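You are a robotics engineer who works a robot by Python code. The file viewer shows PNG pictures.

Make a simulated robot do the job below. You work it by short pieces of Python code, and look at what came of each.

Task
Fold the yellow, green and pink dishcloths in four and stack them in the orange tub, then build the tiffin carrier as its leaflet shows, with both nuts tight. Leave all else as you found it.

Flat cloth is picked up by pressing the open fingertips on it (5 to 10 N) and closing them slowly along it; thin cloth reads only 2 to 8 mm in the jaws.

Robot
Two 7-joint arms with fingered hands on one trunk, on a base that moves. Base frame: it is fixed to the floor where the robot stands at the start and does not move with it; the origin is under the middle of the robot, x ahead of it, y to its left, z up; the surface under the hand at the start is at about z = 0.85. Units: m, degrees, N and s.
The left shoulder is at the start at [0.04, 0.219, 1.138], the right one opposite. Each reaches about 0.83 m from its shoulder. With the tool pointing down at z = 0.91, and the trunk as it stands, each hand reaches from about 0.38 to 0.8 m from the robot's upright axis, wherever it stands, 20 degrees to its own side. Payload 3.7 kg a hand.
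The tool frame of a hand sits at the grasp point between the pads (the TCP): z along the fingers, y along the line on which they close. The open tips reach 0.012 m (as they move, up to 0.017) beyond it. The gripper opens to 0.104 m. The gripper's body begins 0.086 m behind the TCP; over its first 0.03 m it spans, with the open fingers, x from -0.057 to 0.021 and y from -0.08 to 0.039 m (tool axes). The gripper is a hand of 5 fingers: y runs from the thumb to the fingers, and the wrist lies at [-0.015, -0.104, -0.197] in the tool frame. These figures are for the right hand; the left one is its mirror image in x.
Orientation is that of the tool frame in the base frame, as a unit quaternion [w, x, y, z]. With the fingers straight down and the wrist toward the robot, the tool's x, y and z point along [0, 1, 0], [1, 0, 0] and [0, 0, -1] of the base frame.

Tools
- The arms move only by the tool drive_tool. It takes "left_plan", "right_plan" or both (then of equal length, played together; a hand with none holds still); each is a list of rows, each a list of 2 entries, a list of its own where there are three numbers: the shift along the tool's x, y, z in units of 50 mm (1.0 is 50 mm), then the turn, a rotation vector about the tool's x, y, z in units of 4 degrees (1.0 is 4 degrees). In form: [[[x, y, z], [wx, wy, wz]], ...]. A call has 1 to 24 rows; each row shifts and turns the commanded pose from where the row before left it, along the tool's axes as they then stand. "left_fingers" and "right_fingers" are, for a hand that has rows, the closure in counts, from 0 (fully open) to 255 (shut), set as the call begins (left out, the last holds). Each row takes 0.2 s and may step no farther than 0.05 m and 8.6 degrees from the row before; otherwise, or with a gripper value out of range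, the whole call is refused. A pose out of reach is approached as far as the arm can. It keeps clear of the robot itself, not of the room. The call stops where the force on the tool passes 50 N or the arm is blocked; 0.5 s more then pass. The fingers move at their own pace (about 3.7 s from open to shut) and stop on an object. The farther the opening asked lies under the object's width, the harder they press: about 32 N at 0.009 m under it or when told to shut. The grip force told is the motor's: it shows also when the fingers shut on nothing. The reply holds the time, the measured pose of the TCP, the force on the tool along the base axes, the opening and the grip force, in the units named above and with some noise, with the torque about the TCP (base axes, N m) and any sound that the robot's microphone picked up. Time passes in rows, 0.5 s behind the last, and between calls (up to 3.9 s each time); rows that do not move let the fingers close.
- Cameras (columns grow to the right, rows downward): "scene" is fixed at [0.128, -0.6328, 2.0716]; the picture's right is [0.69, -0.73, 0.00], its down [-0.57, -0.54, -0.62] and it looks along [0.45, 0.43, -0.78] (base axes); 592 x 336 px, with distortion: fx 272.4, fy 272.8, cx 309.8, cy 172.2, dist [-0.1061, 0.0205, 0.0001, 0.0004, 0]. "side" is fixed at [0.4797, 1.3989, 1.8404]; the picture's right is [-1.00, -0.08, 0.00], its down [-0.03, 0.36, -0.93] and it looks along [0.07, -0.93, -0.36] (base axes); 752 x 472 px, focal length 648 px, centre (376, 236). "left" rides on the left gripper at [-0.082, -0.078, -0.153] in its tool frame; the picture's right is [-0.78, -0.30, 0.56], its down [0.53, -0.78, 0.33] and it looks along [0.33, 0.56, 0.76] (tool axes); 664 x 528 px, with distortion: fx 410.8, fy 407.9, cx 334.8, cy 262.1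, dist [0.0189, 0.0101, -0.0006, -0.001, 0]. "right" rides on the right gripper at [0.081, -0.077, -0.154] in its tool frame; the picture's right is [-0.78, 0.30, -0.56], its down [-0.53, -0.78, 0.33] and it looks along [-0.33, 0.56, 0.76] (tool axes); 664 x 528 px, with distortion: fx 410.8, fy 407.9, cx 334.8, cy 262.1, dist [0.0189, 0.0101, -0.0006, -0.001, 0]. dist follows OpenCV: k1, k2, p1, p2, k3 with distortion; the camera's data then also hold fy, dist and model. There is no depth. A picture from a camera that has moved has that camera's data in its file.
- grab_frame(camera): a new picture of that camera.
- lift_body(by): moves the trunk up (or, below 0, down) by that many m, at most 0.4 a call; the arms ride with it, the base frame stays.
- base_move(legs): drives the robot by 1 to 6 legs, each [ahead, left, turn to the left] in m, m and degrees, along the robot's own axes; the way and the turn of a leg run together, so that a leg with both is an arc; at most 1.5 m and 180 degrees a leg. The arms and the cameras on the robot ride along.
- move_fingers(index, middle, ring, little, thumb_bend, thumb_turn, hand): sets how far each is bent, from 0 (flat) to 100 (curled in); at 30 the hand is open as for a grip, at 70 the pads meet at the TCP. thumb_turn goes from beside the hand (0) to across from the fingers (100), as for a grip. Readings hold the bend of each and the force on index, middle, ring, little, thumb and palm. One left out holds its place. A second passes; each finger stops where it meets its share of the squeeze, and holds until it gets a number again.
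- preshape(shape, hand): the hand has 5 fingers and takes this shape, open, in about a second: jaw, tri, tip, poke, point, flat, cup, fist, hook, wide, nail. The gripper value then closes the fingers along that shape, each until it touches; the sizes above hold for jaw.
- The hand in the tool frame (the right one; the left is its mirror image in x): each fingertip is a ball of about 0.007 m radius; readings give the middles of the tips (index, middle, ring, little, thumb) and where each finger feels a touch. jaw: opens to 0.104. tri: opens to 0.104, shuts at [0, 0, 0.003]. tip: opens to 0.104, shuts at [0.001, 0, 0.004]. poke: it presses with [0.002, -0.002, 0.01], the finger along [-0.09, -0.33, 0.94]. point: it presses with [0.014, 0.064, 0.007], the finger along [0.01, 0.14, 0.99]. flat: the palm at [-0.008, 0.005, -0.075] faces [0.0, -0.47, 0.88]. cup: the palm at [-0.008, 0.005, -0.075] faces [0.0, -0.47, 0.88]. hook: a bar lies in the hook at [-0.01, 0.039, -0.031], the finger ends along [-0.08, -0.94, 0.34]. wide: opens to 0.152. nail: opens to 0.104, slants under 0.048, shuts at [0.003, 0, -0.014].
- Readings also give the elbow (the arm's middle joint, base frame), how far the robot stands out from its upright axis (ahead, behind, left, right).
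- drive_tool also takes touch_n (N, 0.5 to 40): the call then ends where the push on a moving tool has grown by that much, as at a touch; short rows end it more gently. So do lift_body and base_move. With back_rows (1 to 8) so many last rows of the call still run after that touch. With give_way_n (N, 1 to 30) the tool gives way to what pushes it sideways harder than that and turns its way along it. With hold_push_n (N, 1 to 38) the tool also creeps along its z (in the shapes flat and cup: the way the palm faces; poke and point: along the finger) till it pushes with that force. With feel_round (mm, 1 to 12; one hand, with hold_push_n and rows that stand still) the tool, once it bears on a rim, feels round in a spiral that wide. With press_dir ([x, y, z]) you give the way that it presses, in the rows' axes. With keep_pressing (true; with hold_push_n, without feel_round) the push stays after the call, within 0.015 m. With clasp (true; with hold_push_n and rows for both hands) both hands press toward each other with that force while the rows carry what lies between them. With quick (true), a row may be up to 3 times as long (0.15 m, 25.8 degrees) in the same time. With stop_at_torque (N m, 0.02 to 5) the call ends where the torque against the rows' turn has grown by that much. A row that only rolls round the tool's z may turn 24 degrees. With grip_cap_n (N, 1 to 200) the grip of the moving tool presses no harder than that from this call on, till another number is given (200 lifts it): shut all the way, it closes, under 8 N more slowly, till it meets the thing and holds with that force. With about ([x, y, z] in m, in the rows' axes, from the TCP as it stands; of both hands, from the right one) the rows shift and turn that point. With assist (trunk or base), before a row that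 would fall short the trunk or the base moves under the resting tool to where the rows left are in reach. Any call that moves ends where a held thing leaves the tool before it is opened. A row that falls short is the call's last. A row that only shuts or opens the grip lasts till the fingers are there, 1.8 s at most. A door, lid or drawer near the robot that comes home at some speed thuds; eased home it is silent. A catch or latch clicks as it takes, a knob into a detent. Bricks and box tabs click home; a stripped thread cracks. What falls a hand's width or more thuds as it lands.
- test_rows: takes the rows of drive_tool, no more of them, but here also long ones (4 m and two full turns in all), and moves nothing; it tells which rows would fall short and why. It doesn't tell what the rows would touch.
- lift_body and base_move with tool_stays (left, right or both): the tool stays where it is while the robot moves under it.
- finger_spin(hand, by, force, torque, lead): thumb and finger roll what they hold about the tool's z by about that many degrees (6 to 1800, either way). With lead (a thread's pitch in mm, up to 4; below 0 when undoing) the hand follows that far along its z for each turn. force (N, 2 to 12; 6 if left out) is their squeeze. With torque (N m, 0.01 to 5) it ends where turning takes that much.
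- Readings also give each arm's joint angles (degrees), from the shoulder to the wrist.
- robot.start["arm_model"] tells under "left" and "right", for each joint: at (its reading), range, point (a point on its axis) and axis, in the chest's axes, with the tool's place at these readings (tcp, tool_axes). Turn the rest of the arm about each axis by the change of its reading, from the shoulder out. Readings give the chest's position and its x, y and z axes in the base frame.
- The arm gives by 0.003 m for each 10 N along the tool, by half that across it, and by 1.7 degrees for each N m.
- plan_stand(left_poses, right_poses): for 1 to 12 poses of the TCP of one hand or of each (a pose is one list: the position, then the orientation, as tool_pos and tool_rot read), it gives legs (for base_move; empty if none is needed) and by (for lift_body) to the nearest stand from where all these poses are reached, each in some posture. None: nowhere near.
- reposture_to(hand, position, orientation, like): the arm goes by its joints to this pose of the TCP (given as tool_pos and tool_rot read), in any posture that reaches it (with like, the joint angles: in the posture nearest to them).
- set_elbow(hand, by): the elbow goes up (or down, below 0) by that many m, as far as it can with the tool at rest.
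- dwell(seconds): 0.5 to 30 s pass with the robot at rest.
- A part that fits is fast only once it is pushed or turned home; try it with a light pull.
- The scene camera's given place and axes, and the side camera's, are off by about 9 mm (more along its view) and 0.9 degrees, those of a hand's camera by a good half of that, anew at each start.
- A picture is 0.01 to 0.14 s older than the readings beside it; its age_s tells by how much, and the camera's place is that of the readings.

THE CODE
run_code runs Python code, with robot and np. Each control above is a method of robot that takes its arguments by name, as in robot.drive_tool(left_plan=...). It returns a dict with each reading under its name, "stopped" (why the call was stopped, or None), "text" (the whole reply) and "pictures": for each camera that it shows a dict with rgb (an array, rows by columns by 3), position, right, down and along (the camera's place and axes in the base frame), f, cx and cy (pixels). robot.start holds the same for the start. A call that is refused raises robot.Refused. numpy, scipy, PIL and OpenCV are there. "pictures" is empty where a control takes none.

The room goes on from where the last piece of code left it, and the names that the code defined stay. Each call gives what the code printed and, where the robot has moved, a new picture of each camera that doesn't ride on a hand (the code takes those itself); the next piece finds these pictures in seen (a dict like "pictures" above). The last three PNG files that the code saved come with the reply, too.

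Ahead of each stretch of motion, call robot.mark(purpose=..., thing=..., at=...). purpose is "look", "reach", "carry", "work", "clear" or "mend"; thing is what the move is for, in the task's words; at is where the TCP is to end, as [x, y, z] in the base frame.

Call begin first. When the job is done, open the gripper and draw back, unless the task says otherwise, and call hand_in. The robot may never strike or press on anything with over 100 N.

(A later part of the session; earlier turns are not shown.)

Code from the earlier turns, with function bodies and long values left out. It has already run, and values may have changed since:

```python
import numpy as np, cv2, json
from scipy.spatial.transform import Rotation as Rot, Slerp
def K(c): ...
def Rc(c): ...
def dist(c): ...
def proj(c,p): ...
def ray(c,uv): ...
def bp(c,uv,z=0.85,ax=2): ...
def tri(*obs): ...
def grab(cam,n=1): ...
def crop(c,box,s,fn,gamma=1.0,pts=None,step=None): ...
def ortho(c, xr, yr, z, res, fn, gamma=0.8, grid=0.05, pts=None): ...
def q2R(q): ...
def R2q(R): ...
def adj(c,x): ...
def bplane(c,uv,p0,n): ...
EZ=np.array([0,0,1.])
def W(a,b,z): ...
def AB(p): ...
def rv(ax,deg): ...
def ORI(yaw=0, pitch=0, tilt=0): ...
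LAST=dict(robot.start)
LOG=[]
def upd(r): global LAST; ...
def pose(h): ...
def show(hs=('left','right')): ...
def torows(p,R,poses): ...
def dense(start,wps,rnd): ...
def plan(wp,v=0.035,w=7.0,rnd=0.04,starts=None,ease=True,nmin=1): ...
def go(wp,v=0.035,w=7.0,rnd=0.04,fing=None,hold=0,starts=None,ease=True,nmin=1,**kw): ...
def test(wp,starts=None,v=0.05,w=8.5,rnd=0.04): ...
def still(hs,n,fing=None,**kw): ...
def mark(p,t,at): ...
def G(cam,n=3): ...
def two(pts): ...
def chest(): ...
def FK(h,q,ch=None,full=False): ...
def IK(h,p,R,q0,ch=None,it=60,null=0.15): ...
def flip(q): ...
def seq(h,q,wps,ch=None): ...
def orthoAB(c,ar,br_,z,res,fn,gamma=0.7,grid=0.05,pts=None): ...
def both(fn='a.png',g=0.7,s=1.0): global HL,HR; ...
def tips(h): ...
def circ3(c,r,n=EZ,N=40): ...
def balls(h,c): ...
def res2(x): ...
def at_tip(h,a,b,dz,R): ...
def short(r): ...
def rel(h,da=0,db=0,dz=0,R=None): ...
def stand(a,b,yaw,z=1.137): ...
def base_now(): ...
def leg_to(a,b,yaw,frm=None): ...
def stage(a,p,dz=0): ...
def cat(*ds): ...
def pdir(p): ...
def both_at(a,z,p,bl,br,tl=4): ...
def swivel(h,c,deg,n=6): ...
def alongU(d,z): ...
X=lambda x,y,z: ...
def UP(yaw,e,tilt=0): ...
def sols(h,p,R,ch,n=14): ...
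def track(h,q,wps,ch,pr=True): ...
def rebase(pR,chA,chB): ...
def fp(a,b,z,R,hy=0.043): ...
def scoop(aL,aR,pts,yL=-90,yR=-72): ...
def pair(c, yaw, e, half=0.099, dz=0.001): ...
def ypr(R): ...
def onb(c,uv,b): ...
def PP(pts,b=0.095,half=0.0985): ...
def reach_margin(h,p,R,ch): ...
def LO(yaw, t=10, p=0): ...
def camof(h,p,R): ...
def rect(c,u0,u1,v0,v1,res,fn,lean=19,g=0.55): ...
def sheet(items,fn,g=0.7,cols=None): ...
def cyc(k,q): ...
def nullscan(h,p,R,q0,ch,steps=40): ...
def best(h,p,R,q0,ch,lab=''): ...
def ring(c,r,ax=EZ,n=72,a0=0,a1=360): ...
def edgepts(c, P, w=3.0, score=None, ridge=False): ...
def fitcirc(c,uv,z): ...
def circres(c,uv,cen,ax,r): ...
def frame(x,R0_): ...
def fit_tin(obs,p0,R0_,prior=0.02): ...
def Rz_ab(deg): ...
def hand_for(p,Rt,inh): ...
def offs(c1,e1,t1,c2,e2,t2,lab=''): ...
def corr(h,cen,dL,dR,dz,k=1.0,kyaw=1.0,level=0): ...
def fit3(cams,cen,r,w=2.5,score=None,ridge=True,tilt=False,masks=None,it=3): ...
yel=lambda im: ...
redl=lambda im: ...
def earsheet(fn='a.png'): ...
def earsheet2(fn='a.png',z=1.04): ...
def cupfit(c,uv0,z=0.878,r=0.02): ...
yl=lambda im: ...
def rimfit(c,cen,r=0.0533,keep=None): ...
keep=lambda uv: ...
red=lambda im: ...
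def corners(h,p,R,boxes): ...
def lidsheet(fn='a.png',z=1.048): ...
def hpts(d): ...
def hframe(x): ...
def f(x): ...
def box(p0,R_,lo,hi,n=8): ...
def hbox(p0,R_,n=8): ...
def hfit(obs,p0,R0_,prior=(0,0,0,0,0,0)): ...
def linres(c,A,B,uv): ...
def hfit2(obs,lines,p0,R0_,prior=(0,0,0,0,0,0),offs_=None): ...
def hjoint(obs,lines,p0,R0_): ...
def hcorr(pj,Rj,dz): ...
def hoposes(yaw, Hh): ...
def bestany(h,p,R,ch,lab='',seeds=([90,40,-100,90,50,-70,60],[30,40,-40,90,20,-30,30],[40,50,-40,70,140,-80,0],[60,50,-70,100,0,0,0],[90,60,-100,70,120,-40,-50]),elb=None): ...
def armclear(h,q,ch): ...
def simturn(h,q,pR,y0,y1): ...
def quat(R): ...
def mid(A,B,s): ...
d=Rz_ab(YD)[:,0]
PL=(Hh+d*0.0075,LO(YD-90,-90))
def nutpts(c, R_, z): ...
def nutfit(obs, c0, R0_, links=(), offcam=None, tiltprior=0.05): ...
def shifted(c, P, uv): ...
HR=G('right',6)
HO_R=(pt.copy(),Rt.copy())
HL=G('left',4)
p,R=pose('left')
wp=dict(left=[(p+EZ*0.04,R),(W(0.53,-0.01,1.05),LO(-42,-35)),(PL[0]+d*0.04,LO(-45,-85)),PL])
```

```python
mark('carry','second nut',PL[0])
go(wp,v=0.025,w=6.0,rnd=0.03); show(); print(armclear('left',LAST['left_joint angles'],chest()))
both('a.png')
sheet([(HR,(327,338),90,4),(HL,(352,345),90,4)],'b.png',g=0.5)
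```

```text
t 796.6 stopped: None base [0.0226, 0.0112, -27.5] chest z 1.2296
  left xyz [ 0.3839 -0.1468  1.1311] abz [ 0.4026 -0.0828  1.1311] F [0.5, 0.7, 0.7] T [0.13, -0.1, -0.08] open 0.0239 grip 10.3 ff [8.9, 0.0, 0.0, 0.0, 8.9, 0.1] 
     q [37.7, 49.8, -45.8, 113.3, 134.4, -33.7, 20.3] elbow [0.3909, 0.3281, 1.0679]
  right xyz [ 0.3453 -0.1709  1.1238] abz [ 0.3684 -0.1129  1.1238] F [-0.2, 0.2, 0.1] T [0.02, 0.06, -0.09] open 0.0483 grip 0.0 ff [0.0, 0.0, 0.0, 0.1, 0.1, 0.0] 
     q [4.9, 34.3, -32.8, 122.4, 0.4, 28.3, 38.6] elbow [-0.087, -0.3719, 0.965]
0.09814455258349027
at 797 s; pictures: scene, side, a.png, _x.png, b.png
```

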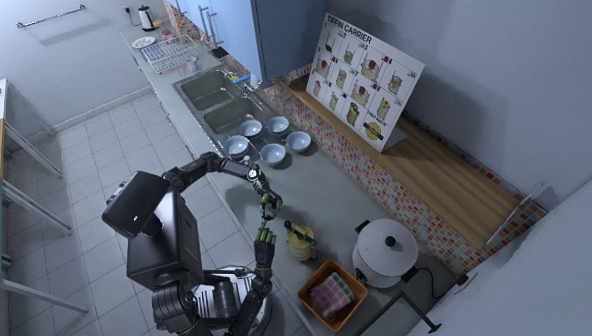

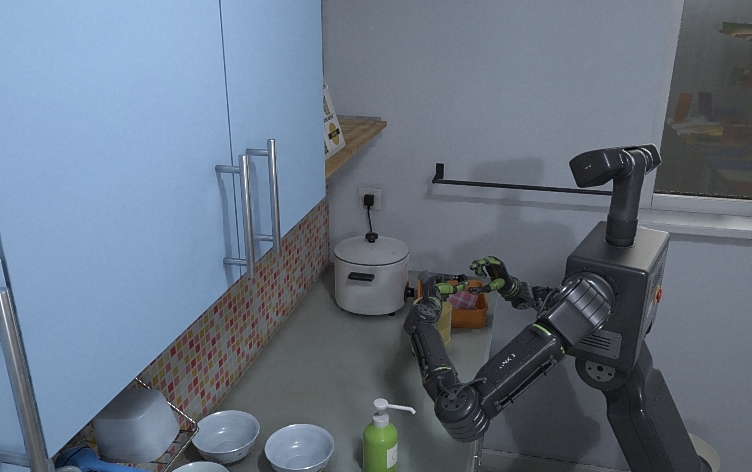

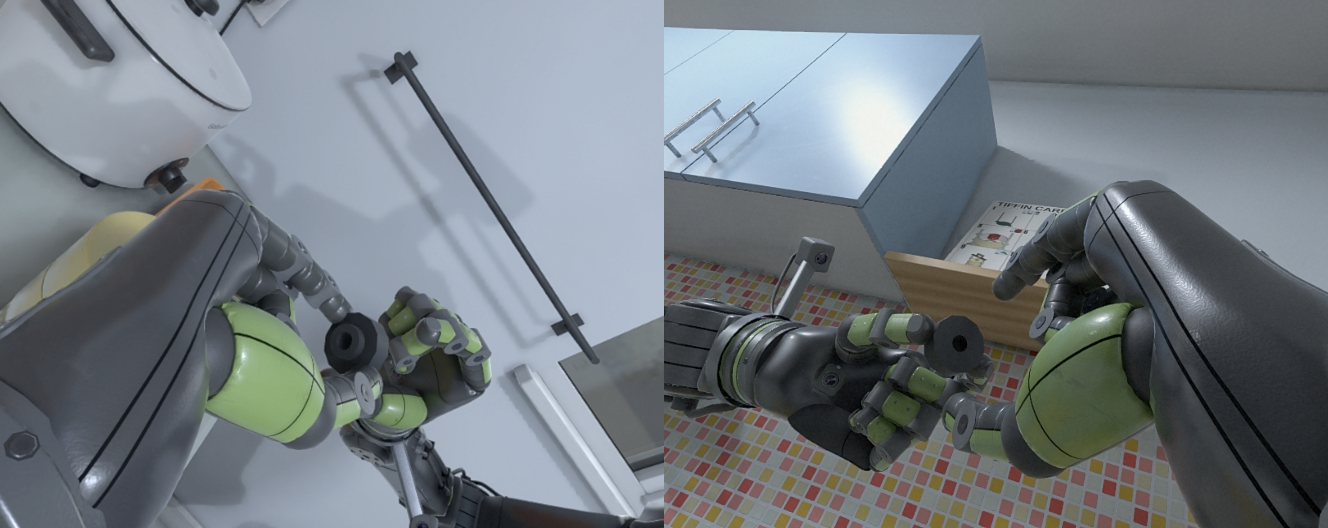

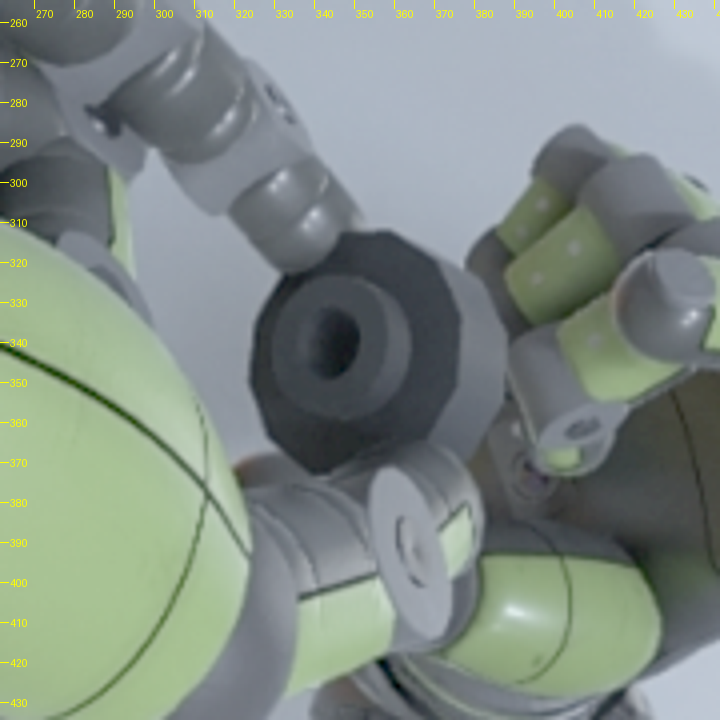

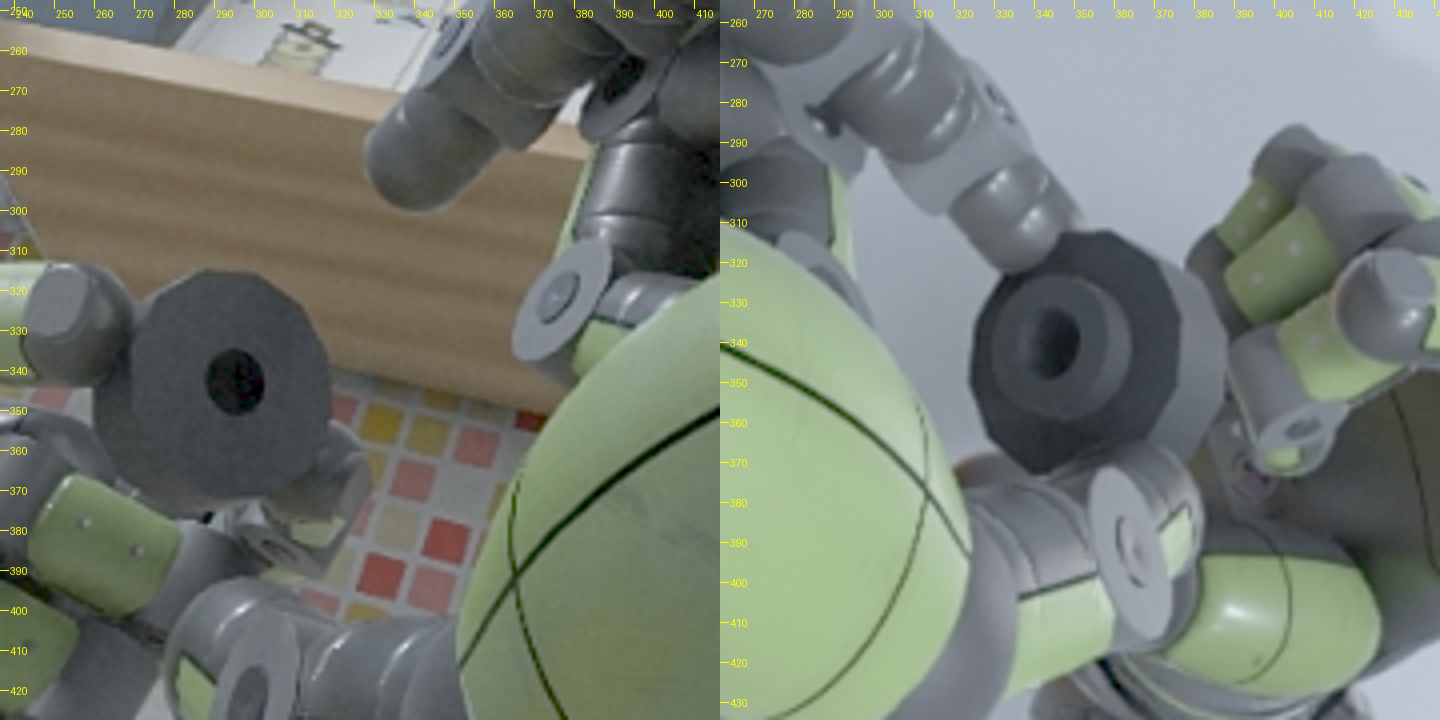

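```python
HR=G('right',5);HL=G('left',5)
sheet([(HR,(290,345),40,10),(HL,(355,343),40,10)],'b.png',g=0.55)
print(show())
```

```text
t 796.6 stopped: None base [0.0226, 0.0112, -27.5] chest z 1.2296
  left xyz [ 0.3839 -0.1468  1.1311] abz [ 0.4026 -0.0828  1.1311] F [0.5, 0.7, 0.7] T [0.13, -0.1, -0.08] open 0.0239 grip 10.3 ff [8.9, 0.0, 0.0, 0.0, 8.9, 0.1] 
     q [37.7, 49.8, -45.8, 113.3, 134.4, -33.7, 20.3] elbow [0.3909, 0.3281, 1.0679]
  right xyz [ 0.3453 -0.1709  1.1238] abz [ 0.3684 -0.1129  1.1238] F [-0.2, 0.2, 0.1] T [0.02, 0.06, -0.09] open 0.0483 grip 0.0 ff [0.0, 0.0, 0.0, 0.1, 0.1, 0.0] 
     q [4.9, 34.3, -32.8, 122.4, 0.4, 28.3, 38.6] elbow [-0.087, -0.3719, 0.965]
None
at 797 s; pictures: _x.png, b.png
```

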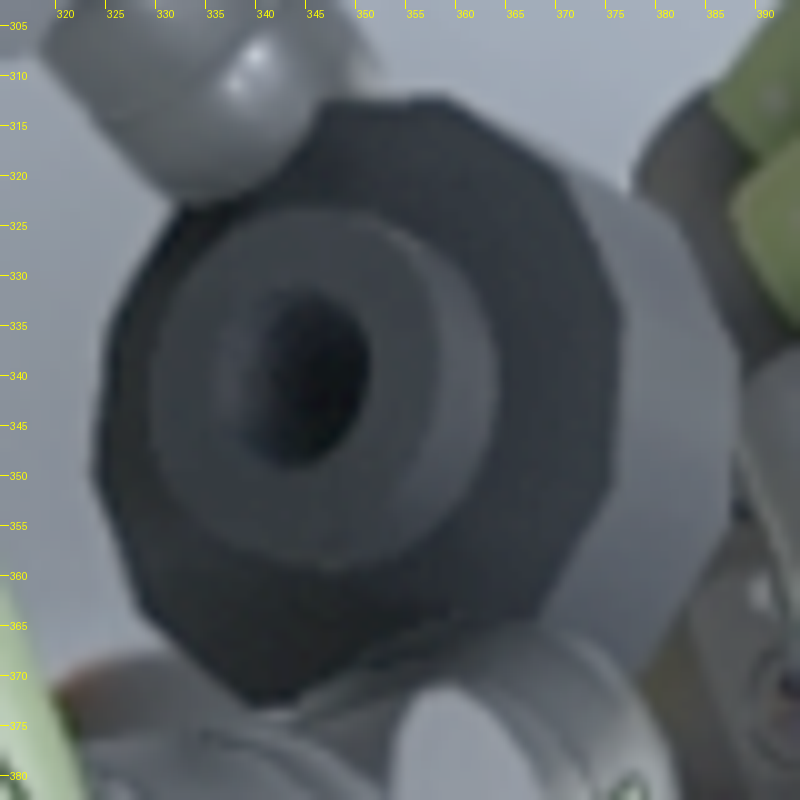

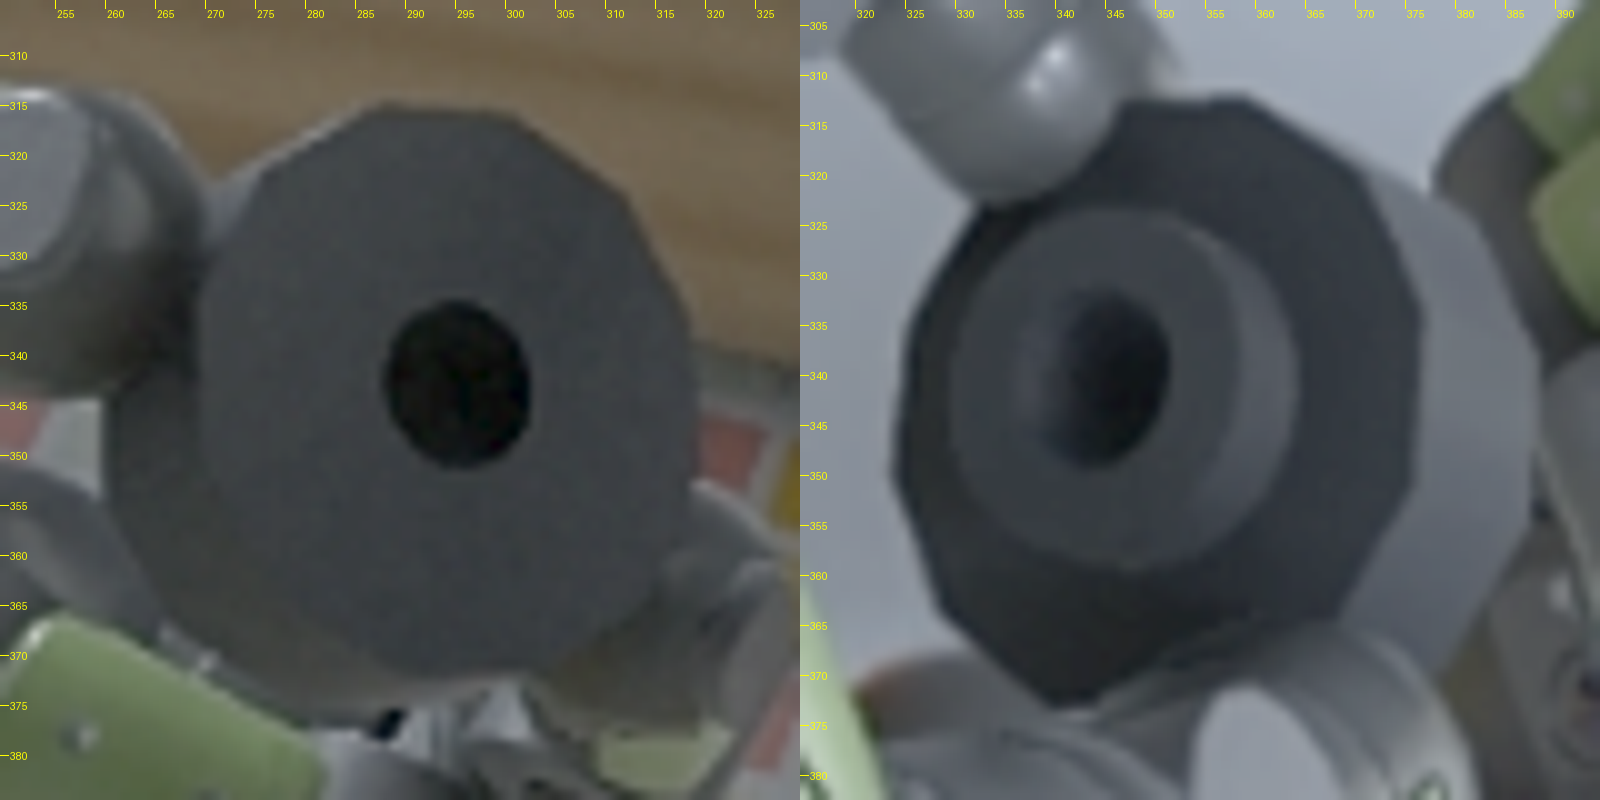

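```python
fr=lambda P:[(250+x/10-.5,305+y/10-.5) for x,y in P]
fl=lambda P:[(315+(x-800)/10-.5,303+y/10-.5) for x,y in P]
obs=[(HR,'c',0,fr([(458,384)])[0]),(HR,'v',0,fr([(378,105),(512,112),(622,192),(688,322),(258,182),(198,292)])),
     (HL,'c',0.016,fl([(1093,378)])[0]),(HL,'v',0.011,fl([(1245,95),(1365,178),(1424,322),(1415,482),(1060,708),(938,608),(890,470),(906,328)])),(HL,'v',0,fl([(1478,218),(1540,362),(1532,522)]))]
pl_,Rl_=pose('left'); pr_,Rr_=pose('right')
c0=pl_+Rl_[:,2]*0.0155
R0n=Rr_.copy()
c2,R2=nutfit(obs,c0,R0n,offcam=HL)
print('in right tool',np.round((c2-pr_)@Rr_*1000,1),'rot',np.round(Rot.from_matrix(Rr_.T@R2).as_rotvec(degrees=True),1))
print('in left tool',np.round((c2-pl_)@Rl_*1000,1),'axis',np.round(R2[:,2]@Rl_,3))
print('HO_R rel',np.round((HO_R[0]-pr_)@Rr_*1000,1),np.round(Rot.from_matrix(Rr_.T@HO_R[1]).as_rotvec(degrees=True),1))
sheet([(HR,(290,345),40,10,np.vstack([nutpts(c2,R2,0),nutpts(c2,R2,0.011),c2]))],'b.png',g=0.55)
```

```text
rms 0.44 sd mm [1.47 0.36 0.66] deg [0.5 0.6 0.3] cam off [ 4.8 -1.2  4.4]
in right tool [ 1.9  2.1 27.7] rot [0.4 1.4 3.2]
in left tool [ 5.3 -4.3 17.6] axis [-0.003 -0.005 -1.   ]
HO_R rel [ 1.1  0.6 26.7] [-0.   0.2  0.3]
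at 797 s; pictures: _x.png, b.png
```

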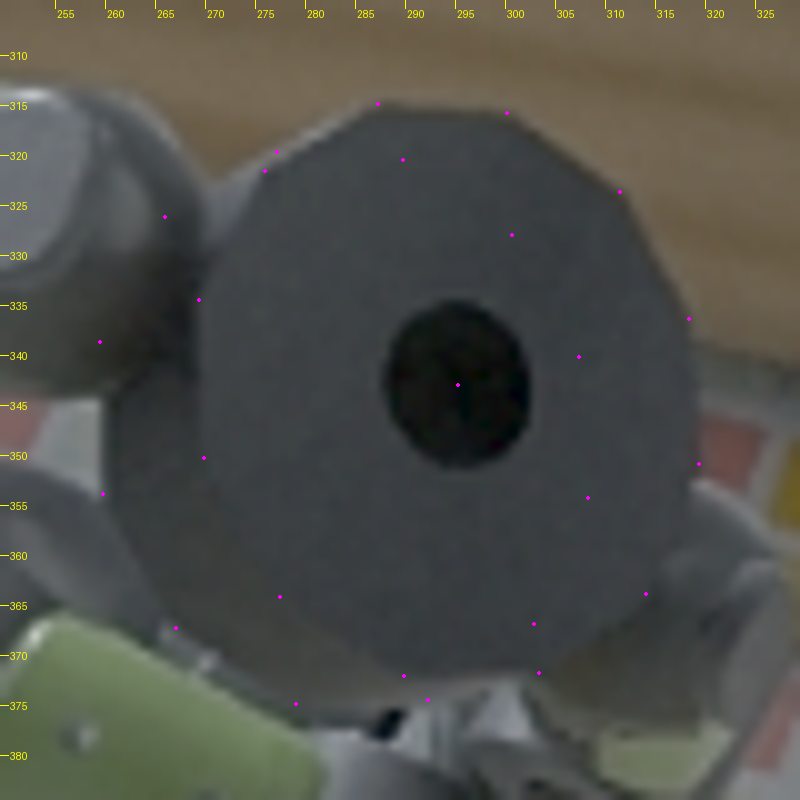

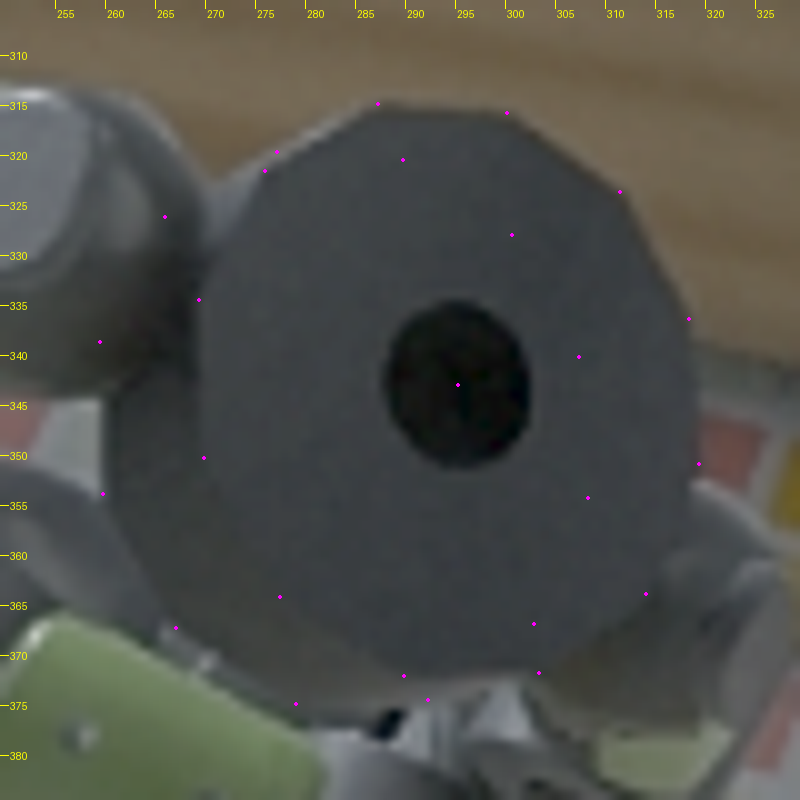

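```python
Rg=Rr_@Rot.from_rotvec([0.2,0.9,3.2],degrees=True).as_matrix()
pg=c2-Rg@np.array([0,-0.0005,-0.0005])
mark('reach','second nut',pg)
go(dict(right=[(pg,Rg)]),v=0.008,w=3,hold=1); show()
both('a.png')
sheet([(HR,(327,338),50,8),(HL,(355,343),50,8)],'b.png',g=0.55)
pr_,Rr_=pose('right'); print(proj(HR,pr_+Rr_@np.array([0,-0.0005,-0.0005])),proj(HR,c2))
```

```text
t 798.1 stopped: None base [0.0226, 0.0112, -27.5] chest z 1.2296
  left xyz [ 0.3839 -0.1467  1.1311] abz [ 0.4026 -0.0827  1.1311] F [-0.1, 0.8, 0.6] T [0.12, -0.09, 0.01] open 0.0239 grip 10.3 ff [8.8, 0.0, 0.1, 0.0, 8.8, 0.1] 
     q [37.7, 49.8, -45.8, 113.4, 134.4, -33.7, 20.3] elbow [0.3909, 0.3281, 1.0679]
  right xyz [ 0.3679 -0.1537  1.1263] abz [ 0.3879 -0.0922  1.1263] F [-0.1, 0.1, 0.3] T [-0.03, 0.07, -0.06] open 0.0483 grip 0.0 ff [0.1, 0.0, 0.0, 0.0, 0.0, 0.1] 
     q [8.4, 29.9, -36.1, 120.5, 0.6, 24.2, 39.4] elbow [-0.0608, -0.3599, 0.9548]
[[327.8263 338.1201]] [[327.0711 337.2777]]
at 798 s; pictures: scene, side, a.png, _x.png, b.png
```

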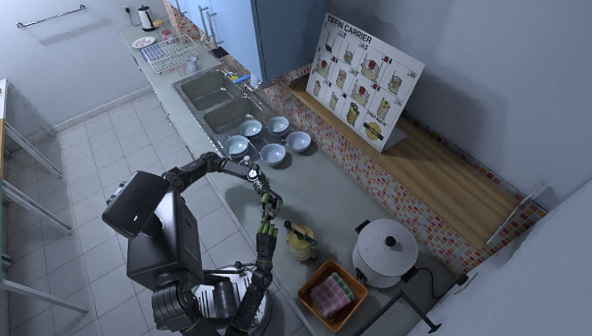

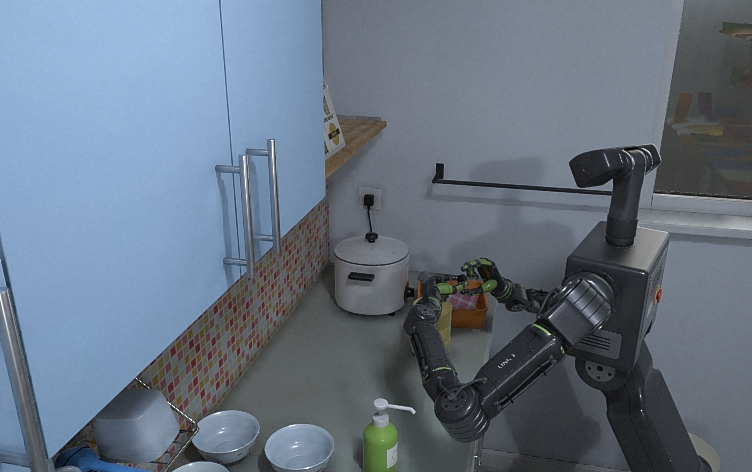

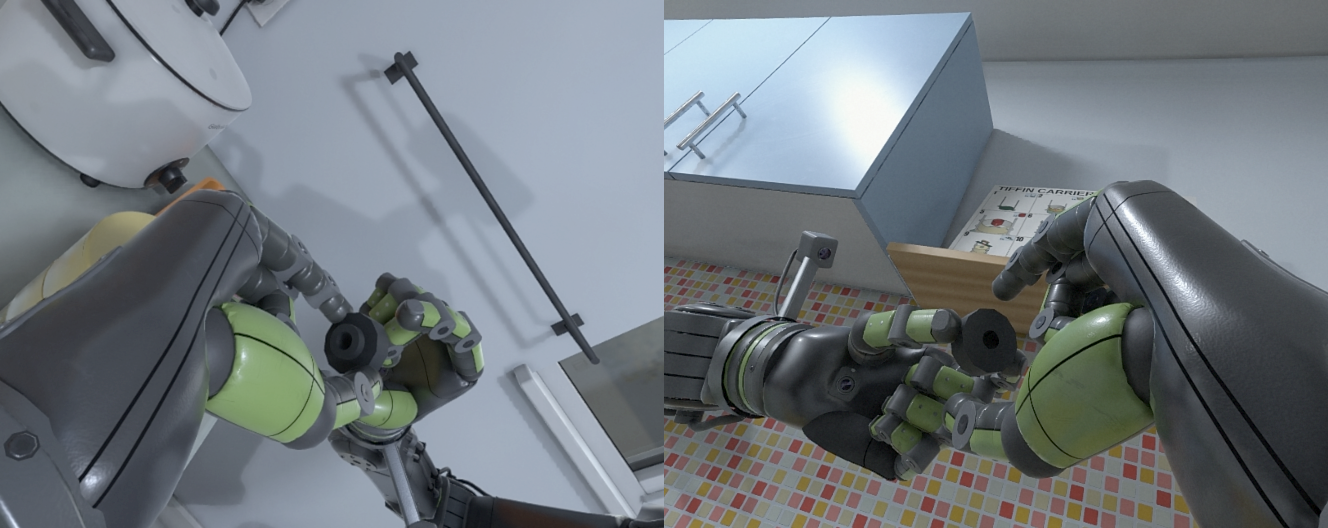

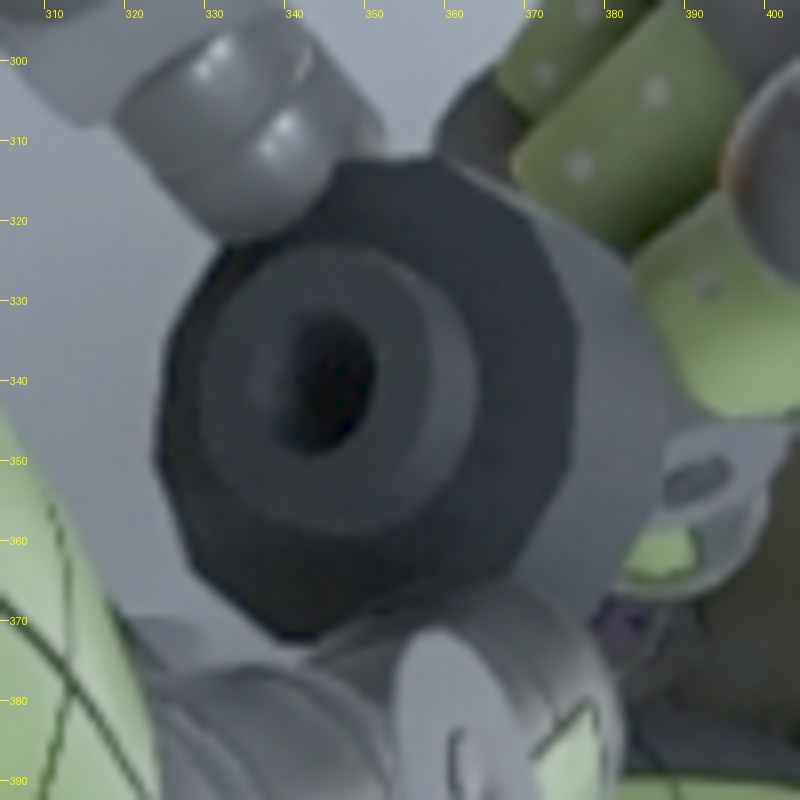

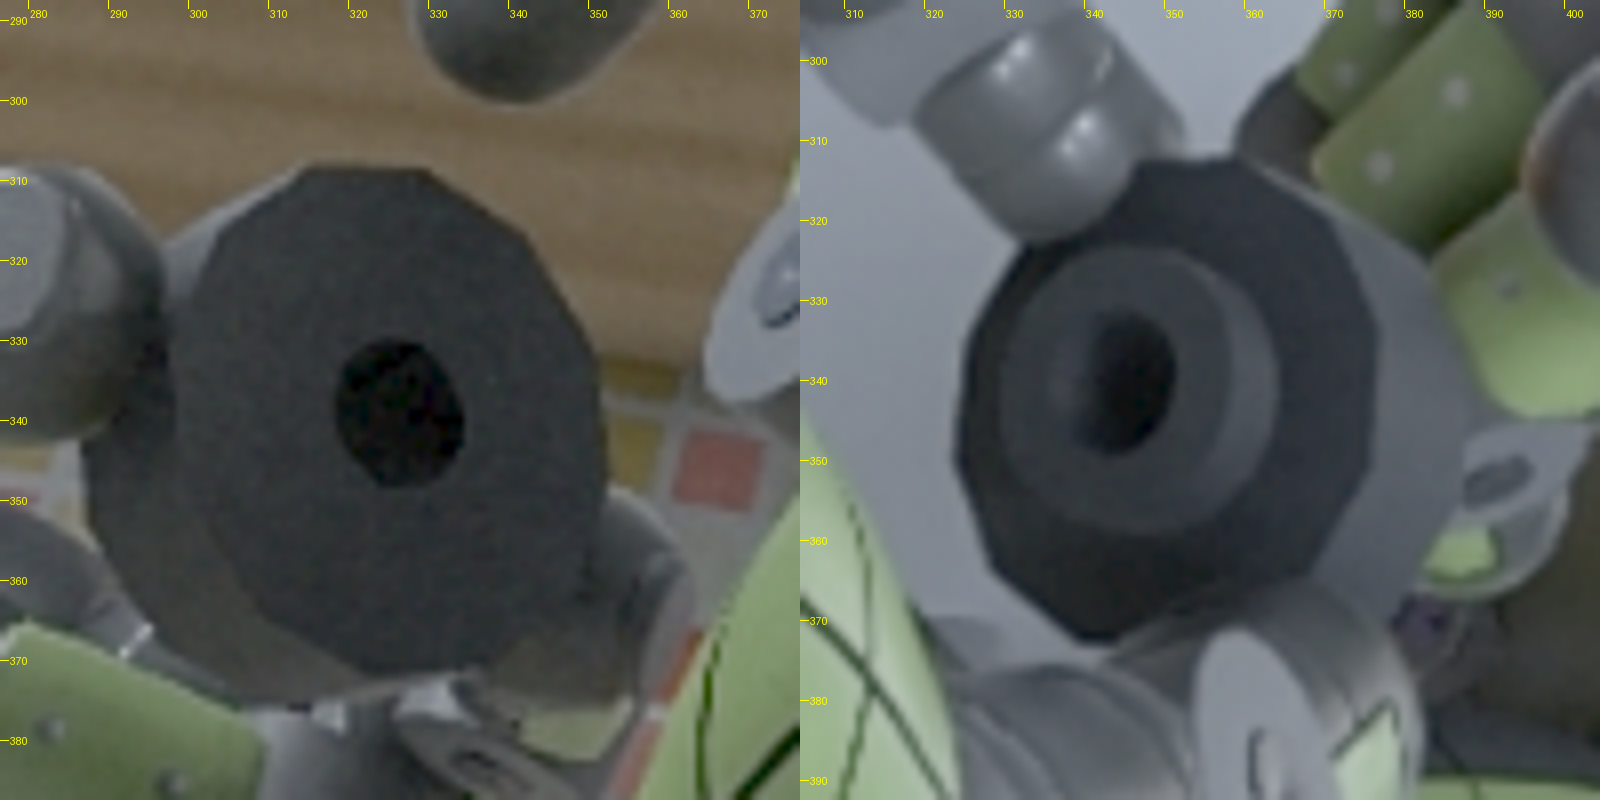

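```python
still('right',8,dict(right=255),grip_cap_n=12); show(); print(LAST['right_fingertips'])
both('a.png')
sheet([(HR,(327,338),60,6),(HL,(355,343),60,6)],'b.png',g=0.55)
```

```text
t 801.3 stopped: None base [0.0226, 0.0112, -27.5] chest z 1.2296
  left xyz [ 0.3839 -0.1466  1.1309] abz [ 0.4025 -0.0826  1.1309] F [-0.2, 1.2, -0.5] T [0.1, -0.08, -0.04] open 0.0238 grip 9.5 ff [8.4, 0.1, 0.0, 0.1, 9.2, 0.1] 
     q [37.6, 49.8, -45.8, 113.4, 134.4, -33.7, 20.3] elbow [0.3909, 0.3281, 1.0679]
  right xyz [ 0.3681 -0.1538  1.1264] abz [ 0.3881 -0.0923  1.1264] F [0.3, -0.4, 1.2] T [-0.03, 0.07, -0.06] open 0.0238 grip 11.3 ff [10.9, 0.0, 0.1, 0.0, 10.0, 0.0] 
     q [8.4, 29.9, -36.1, 120.5, 0.6, 24.2, 39.4] elbow [-0.0608, -0.3599, 0.9548]
[[0.0007, 0.0191, 0.0032], [-0.0074, -0.0023, -0.0586], [-0.0252, -0.0048, -0.0653], [-0.0364, -0.0059, -0.071], [0.0009, -0.0179, 0.0025]]
at 801 s; pictures: scene, side, a.png, _x.png, b.png
```

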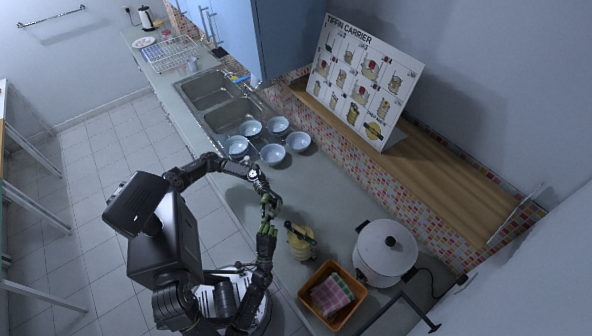

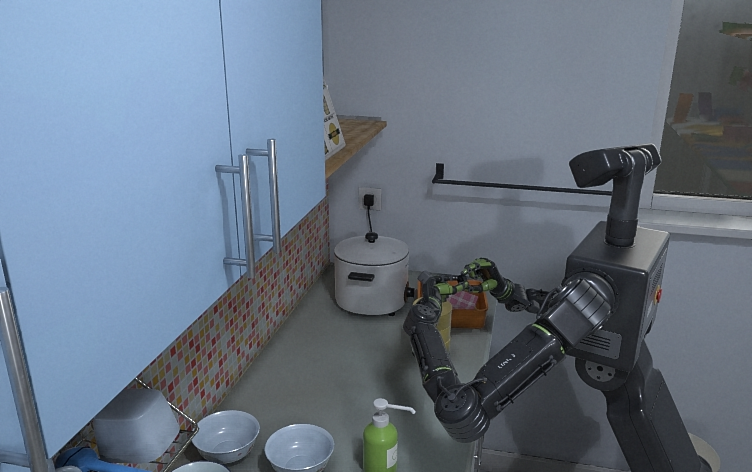

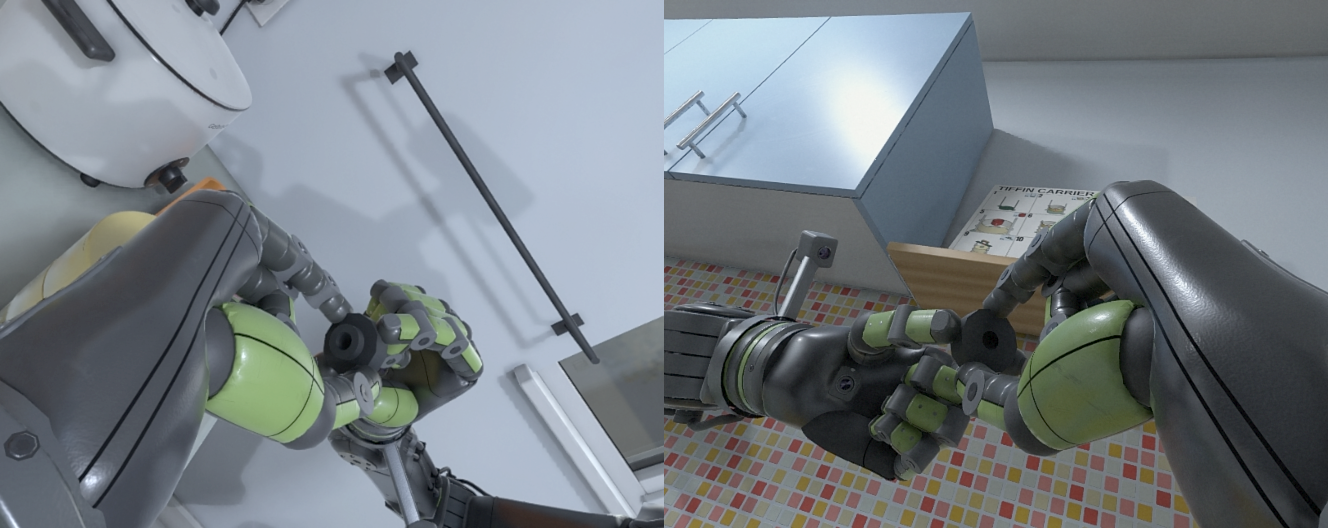

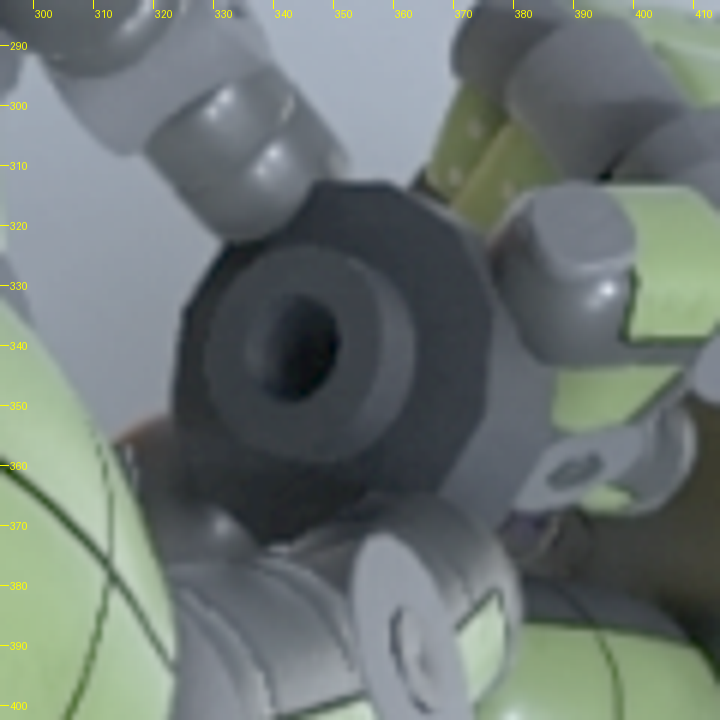

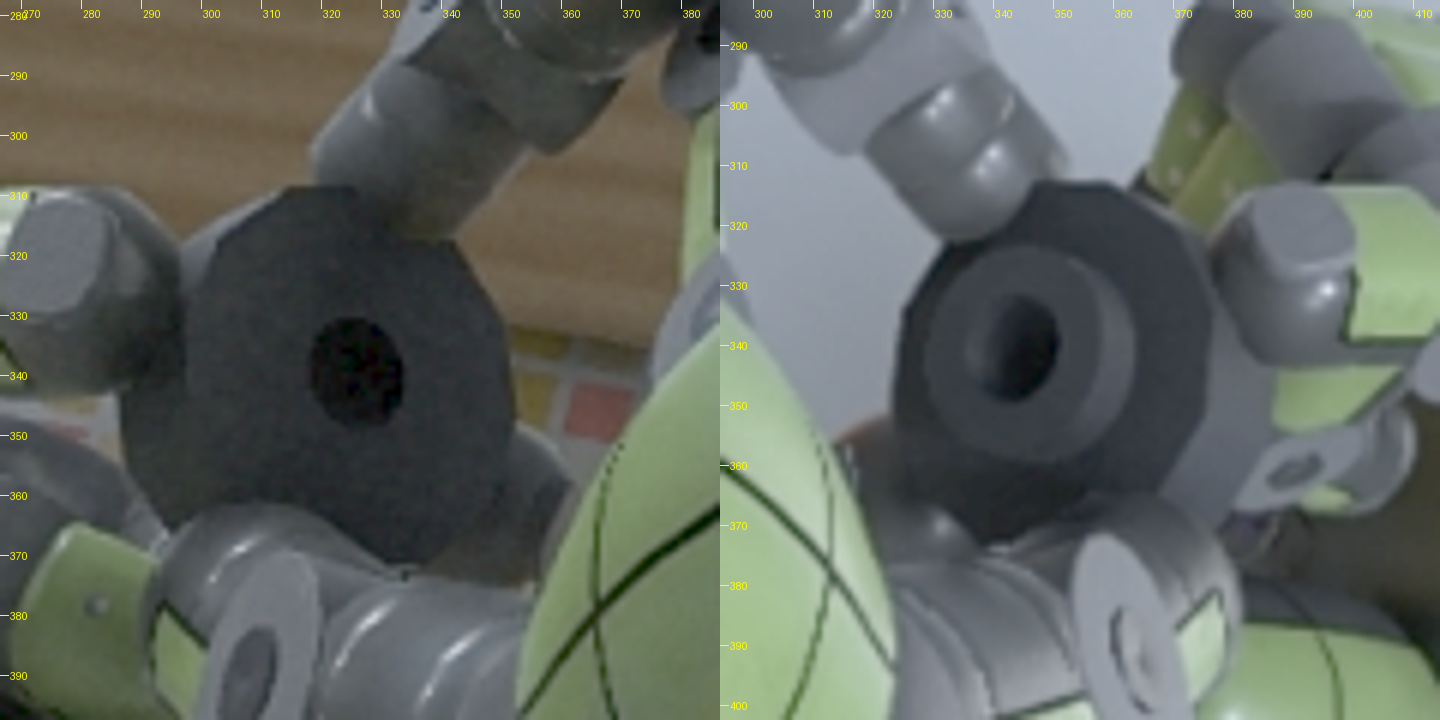

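```python
p,R=pose('left')
mark('clear','second nut',p+d*0.035)
still('left',3,dict(left=150)); show()
HR=G('right',2); sheet([(HR,(327,338),60,6)],'b.png',g=0.55)
```

```text
t 803.0 stopped: None base [0.0226, 0.0112, -27.5] chest z 1.2296
  left xyz [ 0.384  -0.1467  1.1311] abz [ 0.4027 -0.0827  1.1311] F [0.2, 0.8, 0.8] T [0.13, -0.1, -0.03] open 0.0433 grip 0.1 ff [0.0, 0.0, 0.1, 0.0, 0.0, 0.0] 
     q [37.7, 49.8, -45.8, 113.4, 134.4, -33.7, 20.3] elbow [0.3909, 0.3281, 1.0679]
  right xyz [ 0.368  -0.1538  1.1262] abz [ 0.388  -0.0923  1.1262] F [0.0, 0.0, 0.5] T [-0.05, 0.09, -0.05] open 0.0236 grip 12.0 ff [10.5, 0.1, 0.0, 0.1, 10.7, 0.0] 
     q [8.4, 30.0, -36.1, 120.5, 0.6, 24.2, 39.4] elbow [-0.0608, -0.3599, 0.9548]
at 803 s; pictures: scene, side, _x.png, b.png
```

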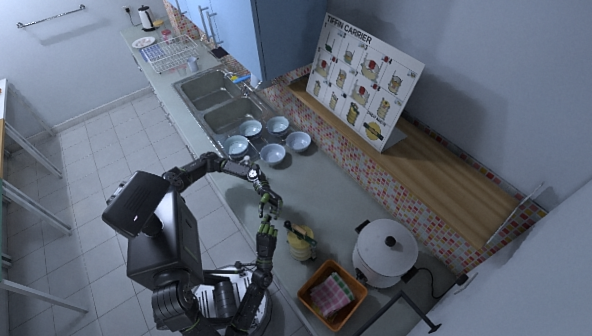

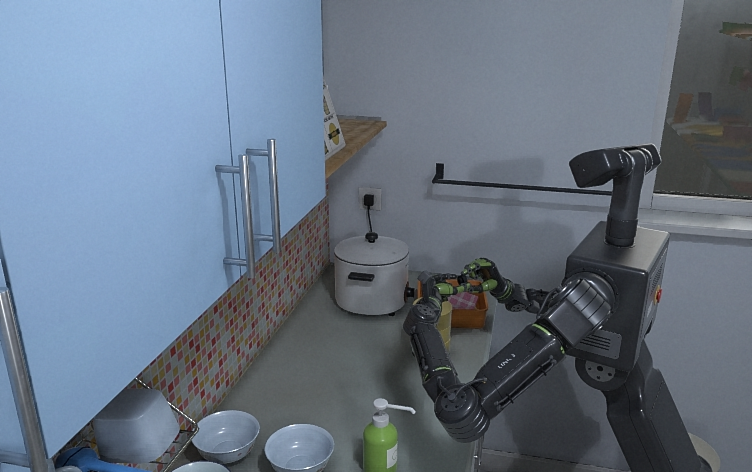

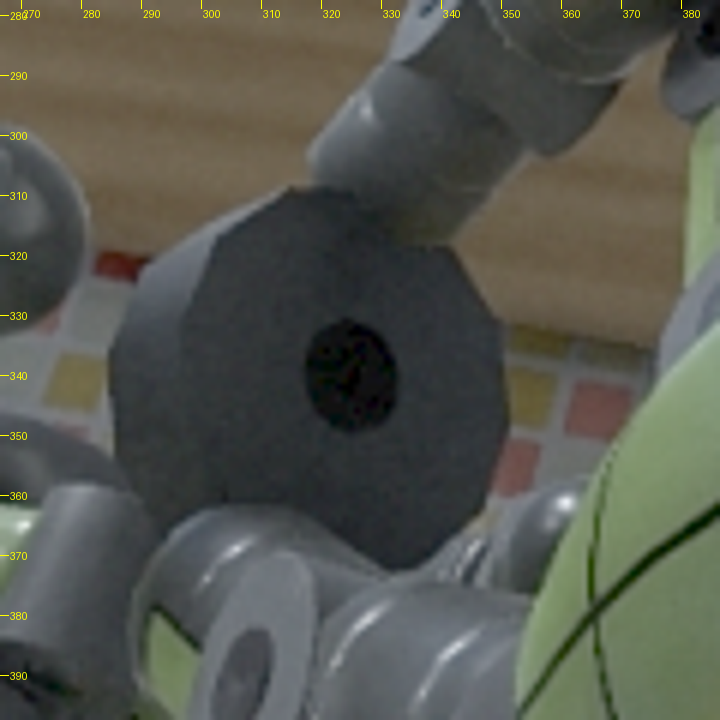

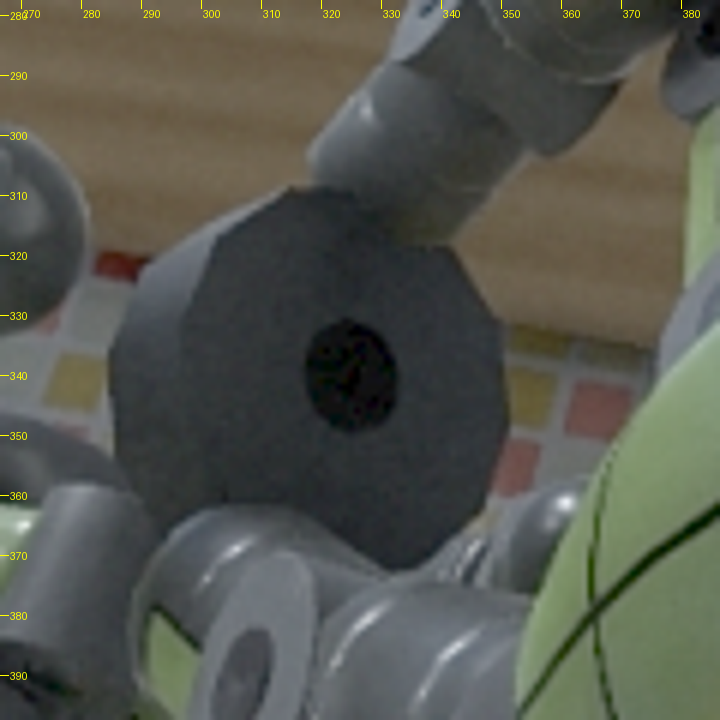

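```python
CAPS=[((0,.02,.003),(.003,.04,-.04),.011),((.003,.04,-.04),(0,.03,-.09),.013),((0,-.02,.003),(.005,-.04,-.05),.014),((.005,-.04,-.05),(.005,-.03,-.1),.022),
      ((-.012,.015,-.065),(-.042,.01,-.075),.024),((-.018,0,-.1),(-.015,-.06,-.15),.042),((-.015,-.06,-.15),(-.015,-.104,-.197),.042),
      ((.081,-.077,-.154),(.085,-.085,-.165),.022),((.081,-.077,-.154),(0,-.085,-.17),.008)]
def hpts(h,p,R,q=None):
    P=[];r=[]
    for a,b,rr in CAPS:
        L=np.linspace(a,b,6); 
        if h=='left': L=L*[-1,1,1]
        P.append(p+L@R.T); r+= [rr]*6
    if q is not None:
        f=FK(h,q,chest(),True)[2]; P.append(np.linspace(f[3],f[5],10)); r+=[.047]*10
    return np.vstack(P),np.array(r)
def cdist(A,B):
    D=np.linalg.norm(A[0][:,None]-B[0][None],axis=2)-A[1][:,None]-B[1][None]; i,j=np.unravel_index(D.argmin(),D.shape); return D.min(),i//6,j//6
nL=W(0.4627,-0.1126,1.03); nR=W(0.501,-0.247,1.03); cc=(nL+nR)/2; vb=(nL-nR)/np.linalg.norm(nL-nR)
def carrier(): 
    P=np.r_[np.linspace(cc+vb*.03+EZ*.025,cc-vb*.03+EZ*.025,8),np.linspace(cc+vb*.034-EZ*.016,cc+vb*.034+EZ*.025,4),np.linspace(cc-vb*.034-EZ*.016,cc-vb*.034+EZ*.025,4),[cc-EZ*.078]]
    return P,np.r_[[.01]*8,[.004]*8,.065]
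def sim(wp,v=0.03,w=7,rnd=0.03,every=2):
    pl=plan(wp,v,w,rnd); q={h:np.array(LAST[h+'_joint angles']) for h in ('left','right')}; n=len(next(iter(pl.values()))); ch=chest()
    for i in range(n):
        H={};e_={}
        for h in q:
            p,R=pl[h][i] if h in pl else pose(h)
            q[h],e,a=IK(h,p,R,q[h],ch,it=14,null=0.03); e_[h]=e+a*.002; H[h]=hpts(h,p,R,q[h])
        if i%every==0 or i==n-1:
            print(i,'hands %.3f %d %d'%cdist(H['left'],H['right']),'carr L %.3f R %.3f'%(cdist(H['left'],carrier())[0],cdist(H['right'],carrier())[0]),'soap %.3f'%armclear('left',q['left'],ch),'err %.3f %.3f'%(e_['left'],e_['right']),np.round(q['left']),np.round(q['right']),'elbR',np.round(AB(FK('right',q['right'],ch,True)[2][3]),2))
    return q
pl_,Rl_=pose('left'); pr_,Rr_=pose('right')
wp=dict(left=[(pl_+d*0.035,Rl_),(W(0.46,-0.03,1.125),LO(-42,-65)),(W(0.475,-0.06,1.11),LO(-35,-32)),(W(0.4627,-0.1106,1.075),LO(-26,0))],
        right=[(pr_-d*0.004,Rr_),(W(0.425,-0.15,1.125),ORI(42,62)),(W(0.48,-0.225,1.11),ORI(44,22)),(W(0.501,-0.247,1.072),ORI(44,0))])
q=sim(wp); r=test(wp)
```

```text
0 hands 0.011 2 0 carr L 0.087 R 0.092 soap 0.095 err 0.000 0.000 [ 37.  50. -43. 111. 135. -37.  19.] [  8.  30. -36. 120.   1.  25.  39.] elbR [-0.   -0.37  0.96]
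2 hands 0.044 0 0 carr L 0.094 R 0.075 soap 0.103 err 0.000 0.000 [ 40.  53. -42. 109. 131. -42.  21.] [ 14.  38. -37. 123.   2.  16.  45.] elbR [ 0.   -0.41  0.99]
4 hands 0.068 0 0 carr L 0.099 R 0.055 soap 0.129 err 0.000 0.000 [ 48.  57. -46. 109. 121. -45.  27.] [ 30.  51. -46. 125.   5.   5.  54.] elbR [ 0.03 -0.47  1.05]
6 hands 0.085 0 0 carr L 0.096 R 0.045 soap 0.151 err 0.000 0.000 [ 56.  58. -50. 112. 109. -47.  36.] [ 62.  61. -73. 123.  11.   0.  63.] elbR [ 0.05 -0.51  1.15]
8 hands 0.098 0 0 carr L 0.088 R 0.038 soap 0.165 err 0.000 0.000 [ 64.  56. -55. 114.  94. -52.  47.] [ 105.   58. -114.  117.   18.    4.   73.] elbR [ 0.08 -0.51  1.27]
10 hands 0.109 0 0 carr L 0.076 R 0.031 soap 0.169 err 0.000 0.000 [ 71.  52. -60. 117.  81. -59.  56.] [ 128.   44. -140.  108.   19.   13.   85.] elbR [ 0.11 -0.47  1.37]
12 hands 0.099 1 1 carr L 0.057 R 0.027 soap 0.174 err 0.000 0.019 [ 78.  44. -66. 118.  69. -71.  66.] [ 132.   34. -145.  100.    9.   20.  102.] elbR [ 0.14 -0.43  1.4 ]
14 hands 0.078 1 1 carr L 0.034 R 0.017 soap 0.199 err 0.000 0.011 [ 84.  34. -73. 117.  60. -84.  73.] [ 130.   28. -145.   94.   -8.   25.  121.] elbR [ 0.16 -0.41  1.4 ]
16 hands 0.054 7 7 carr L 0.016 R 0.017 soap 0.233 err 0.000 0.001 [ 88.  25. -80. 114.  56. -92.  77.] [ 128.   24. -145.   88.  -17.   31.  130.] elbR [ 0.18 -0.39  1.4 ]
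every row is in reach
left fingertips at the last pose, as now bent (base frame): [[0.461, -0.2, 1.072], [0.44, -0.174, 1.123], [0.447, -0.16, 1.132], [0.452, -0.15, 1.138], [0.414, -0.167, 1.073]]
right fingertips at the last pose, as now bent (base frame): [[0.471, -0.312, 1.069], [0.458, -0.331, 1.132], [0.466, -0.347, 1.139], [0.472, -0.357, 1.144], [0.439, -0.334, 1.07]]
at 803 s; pictures: scene, side
```

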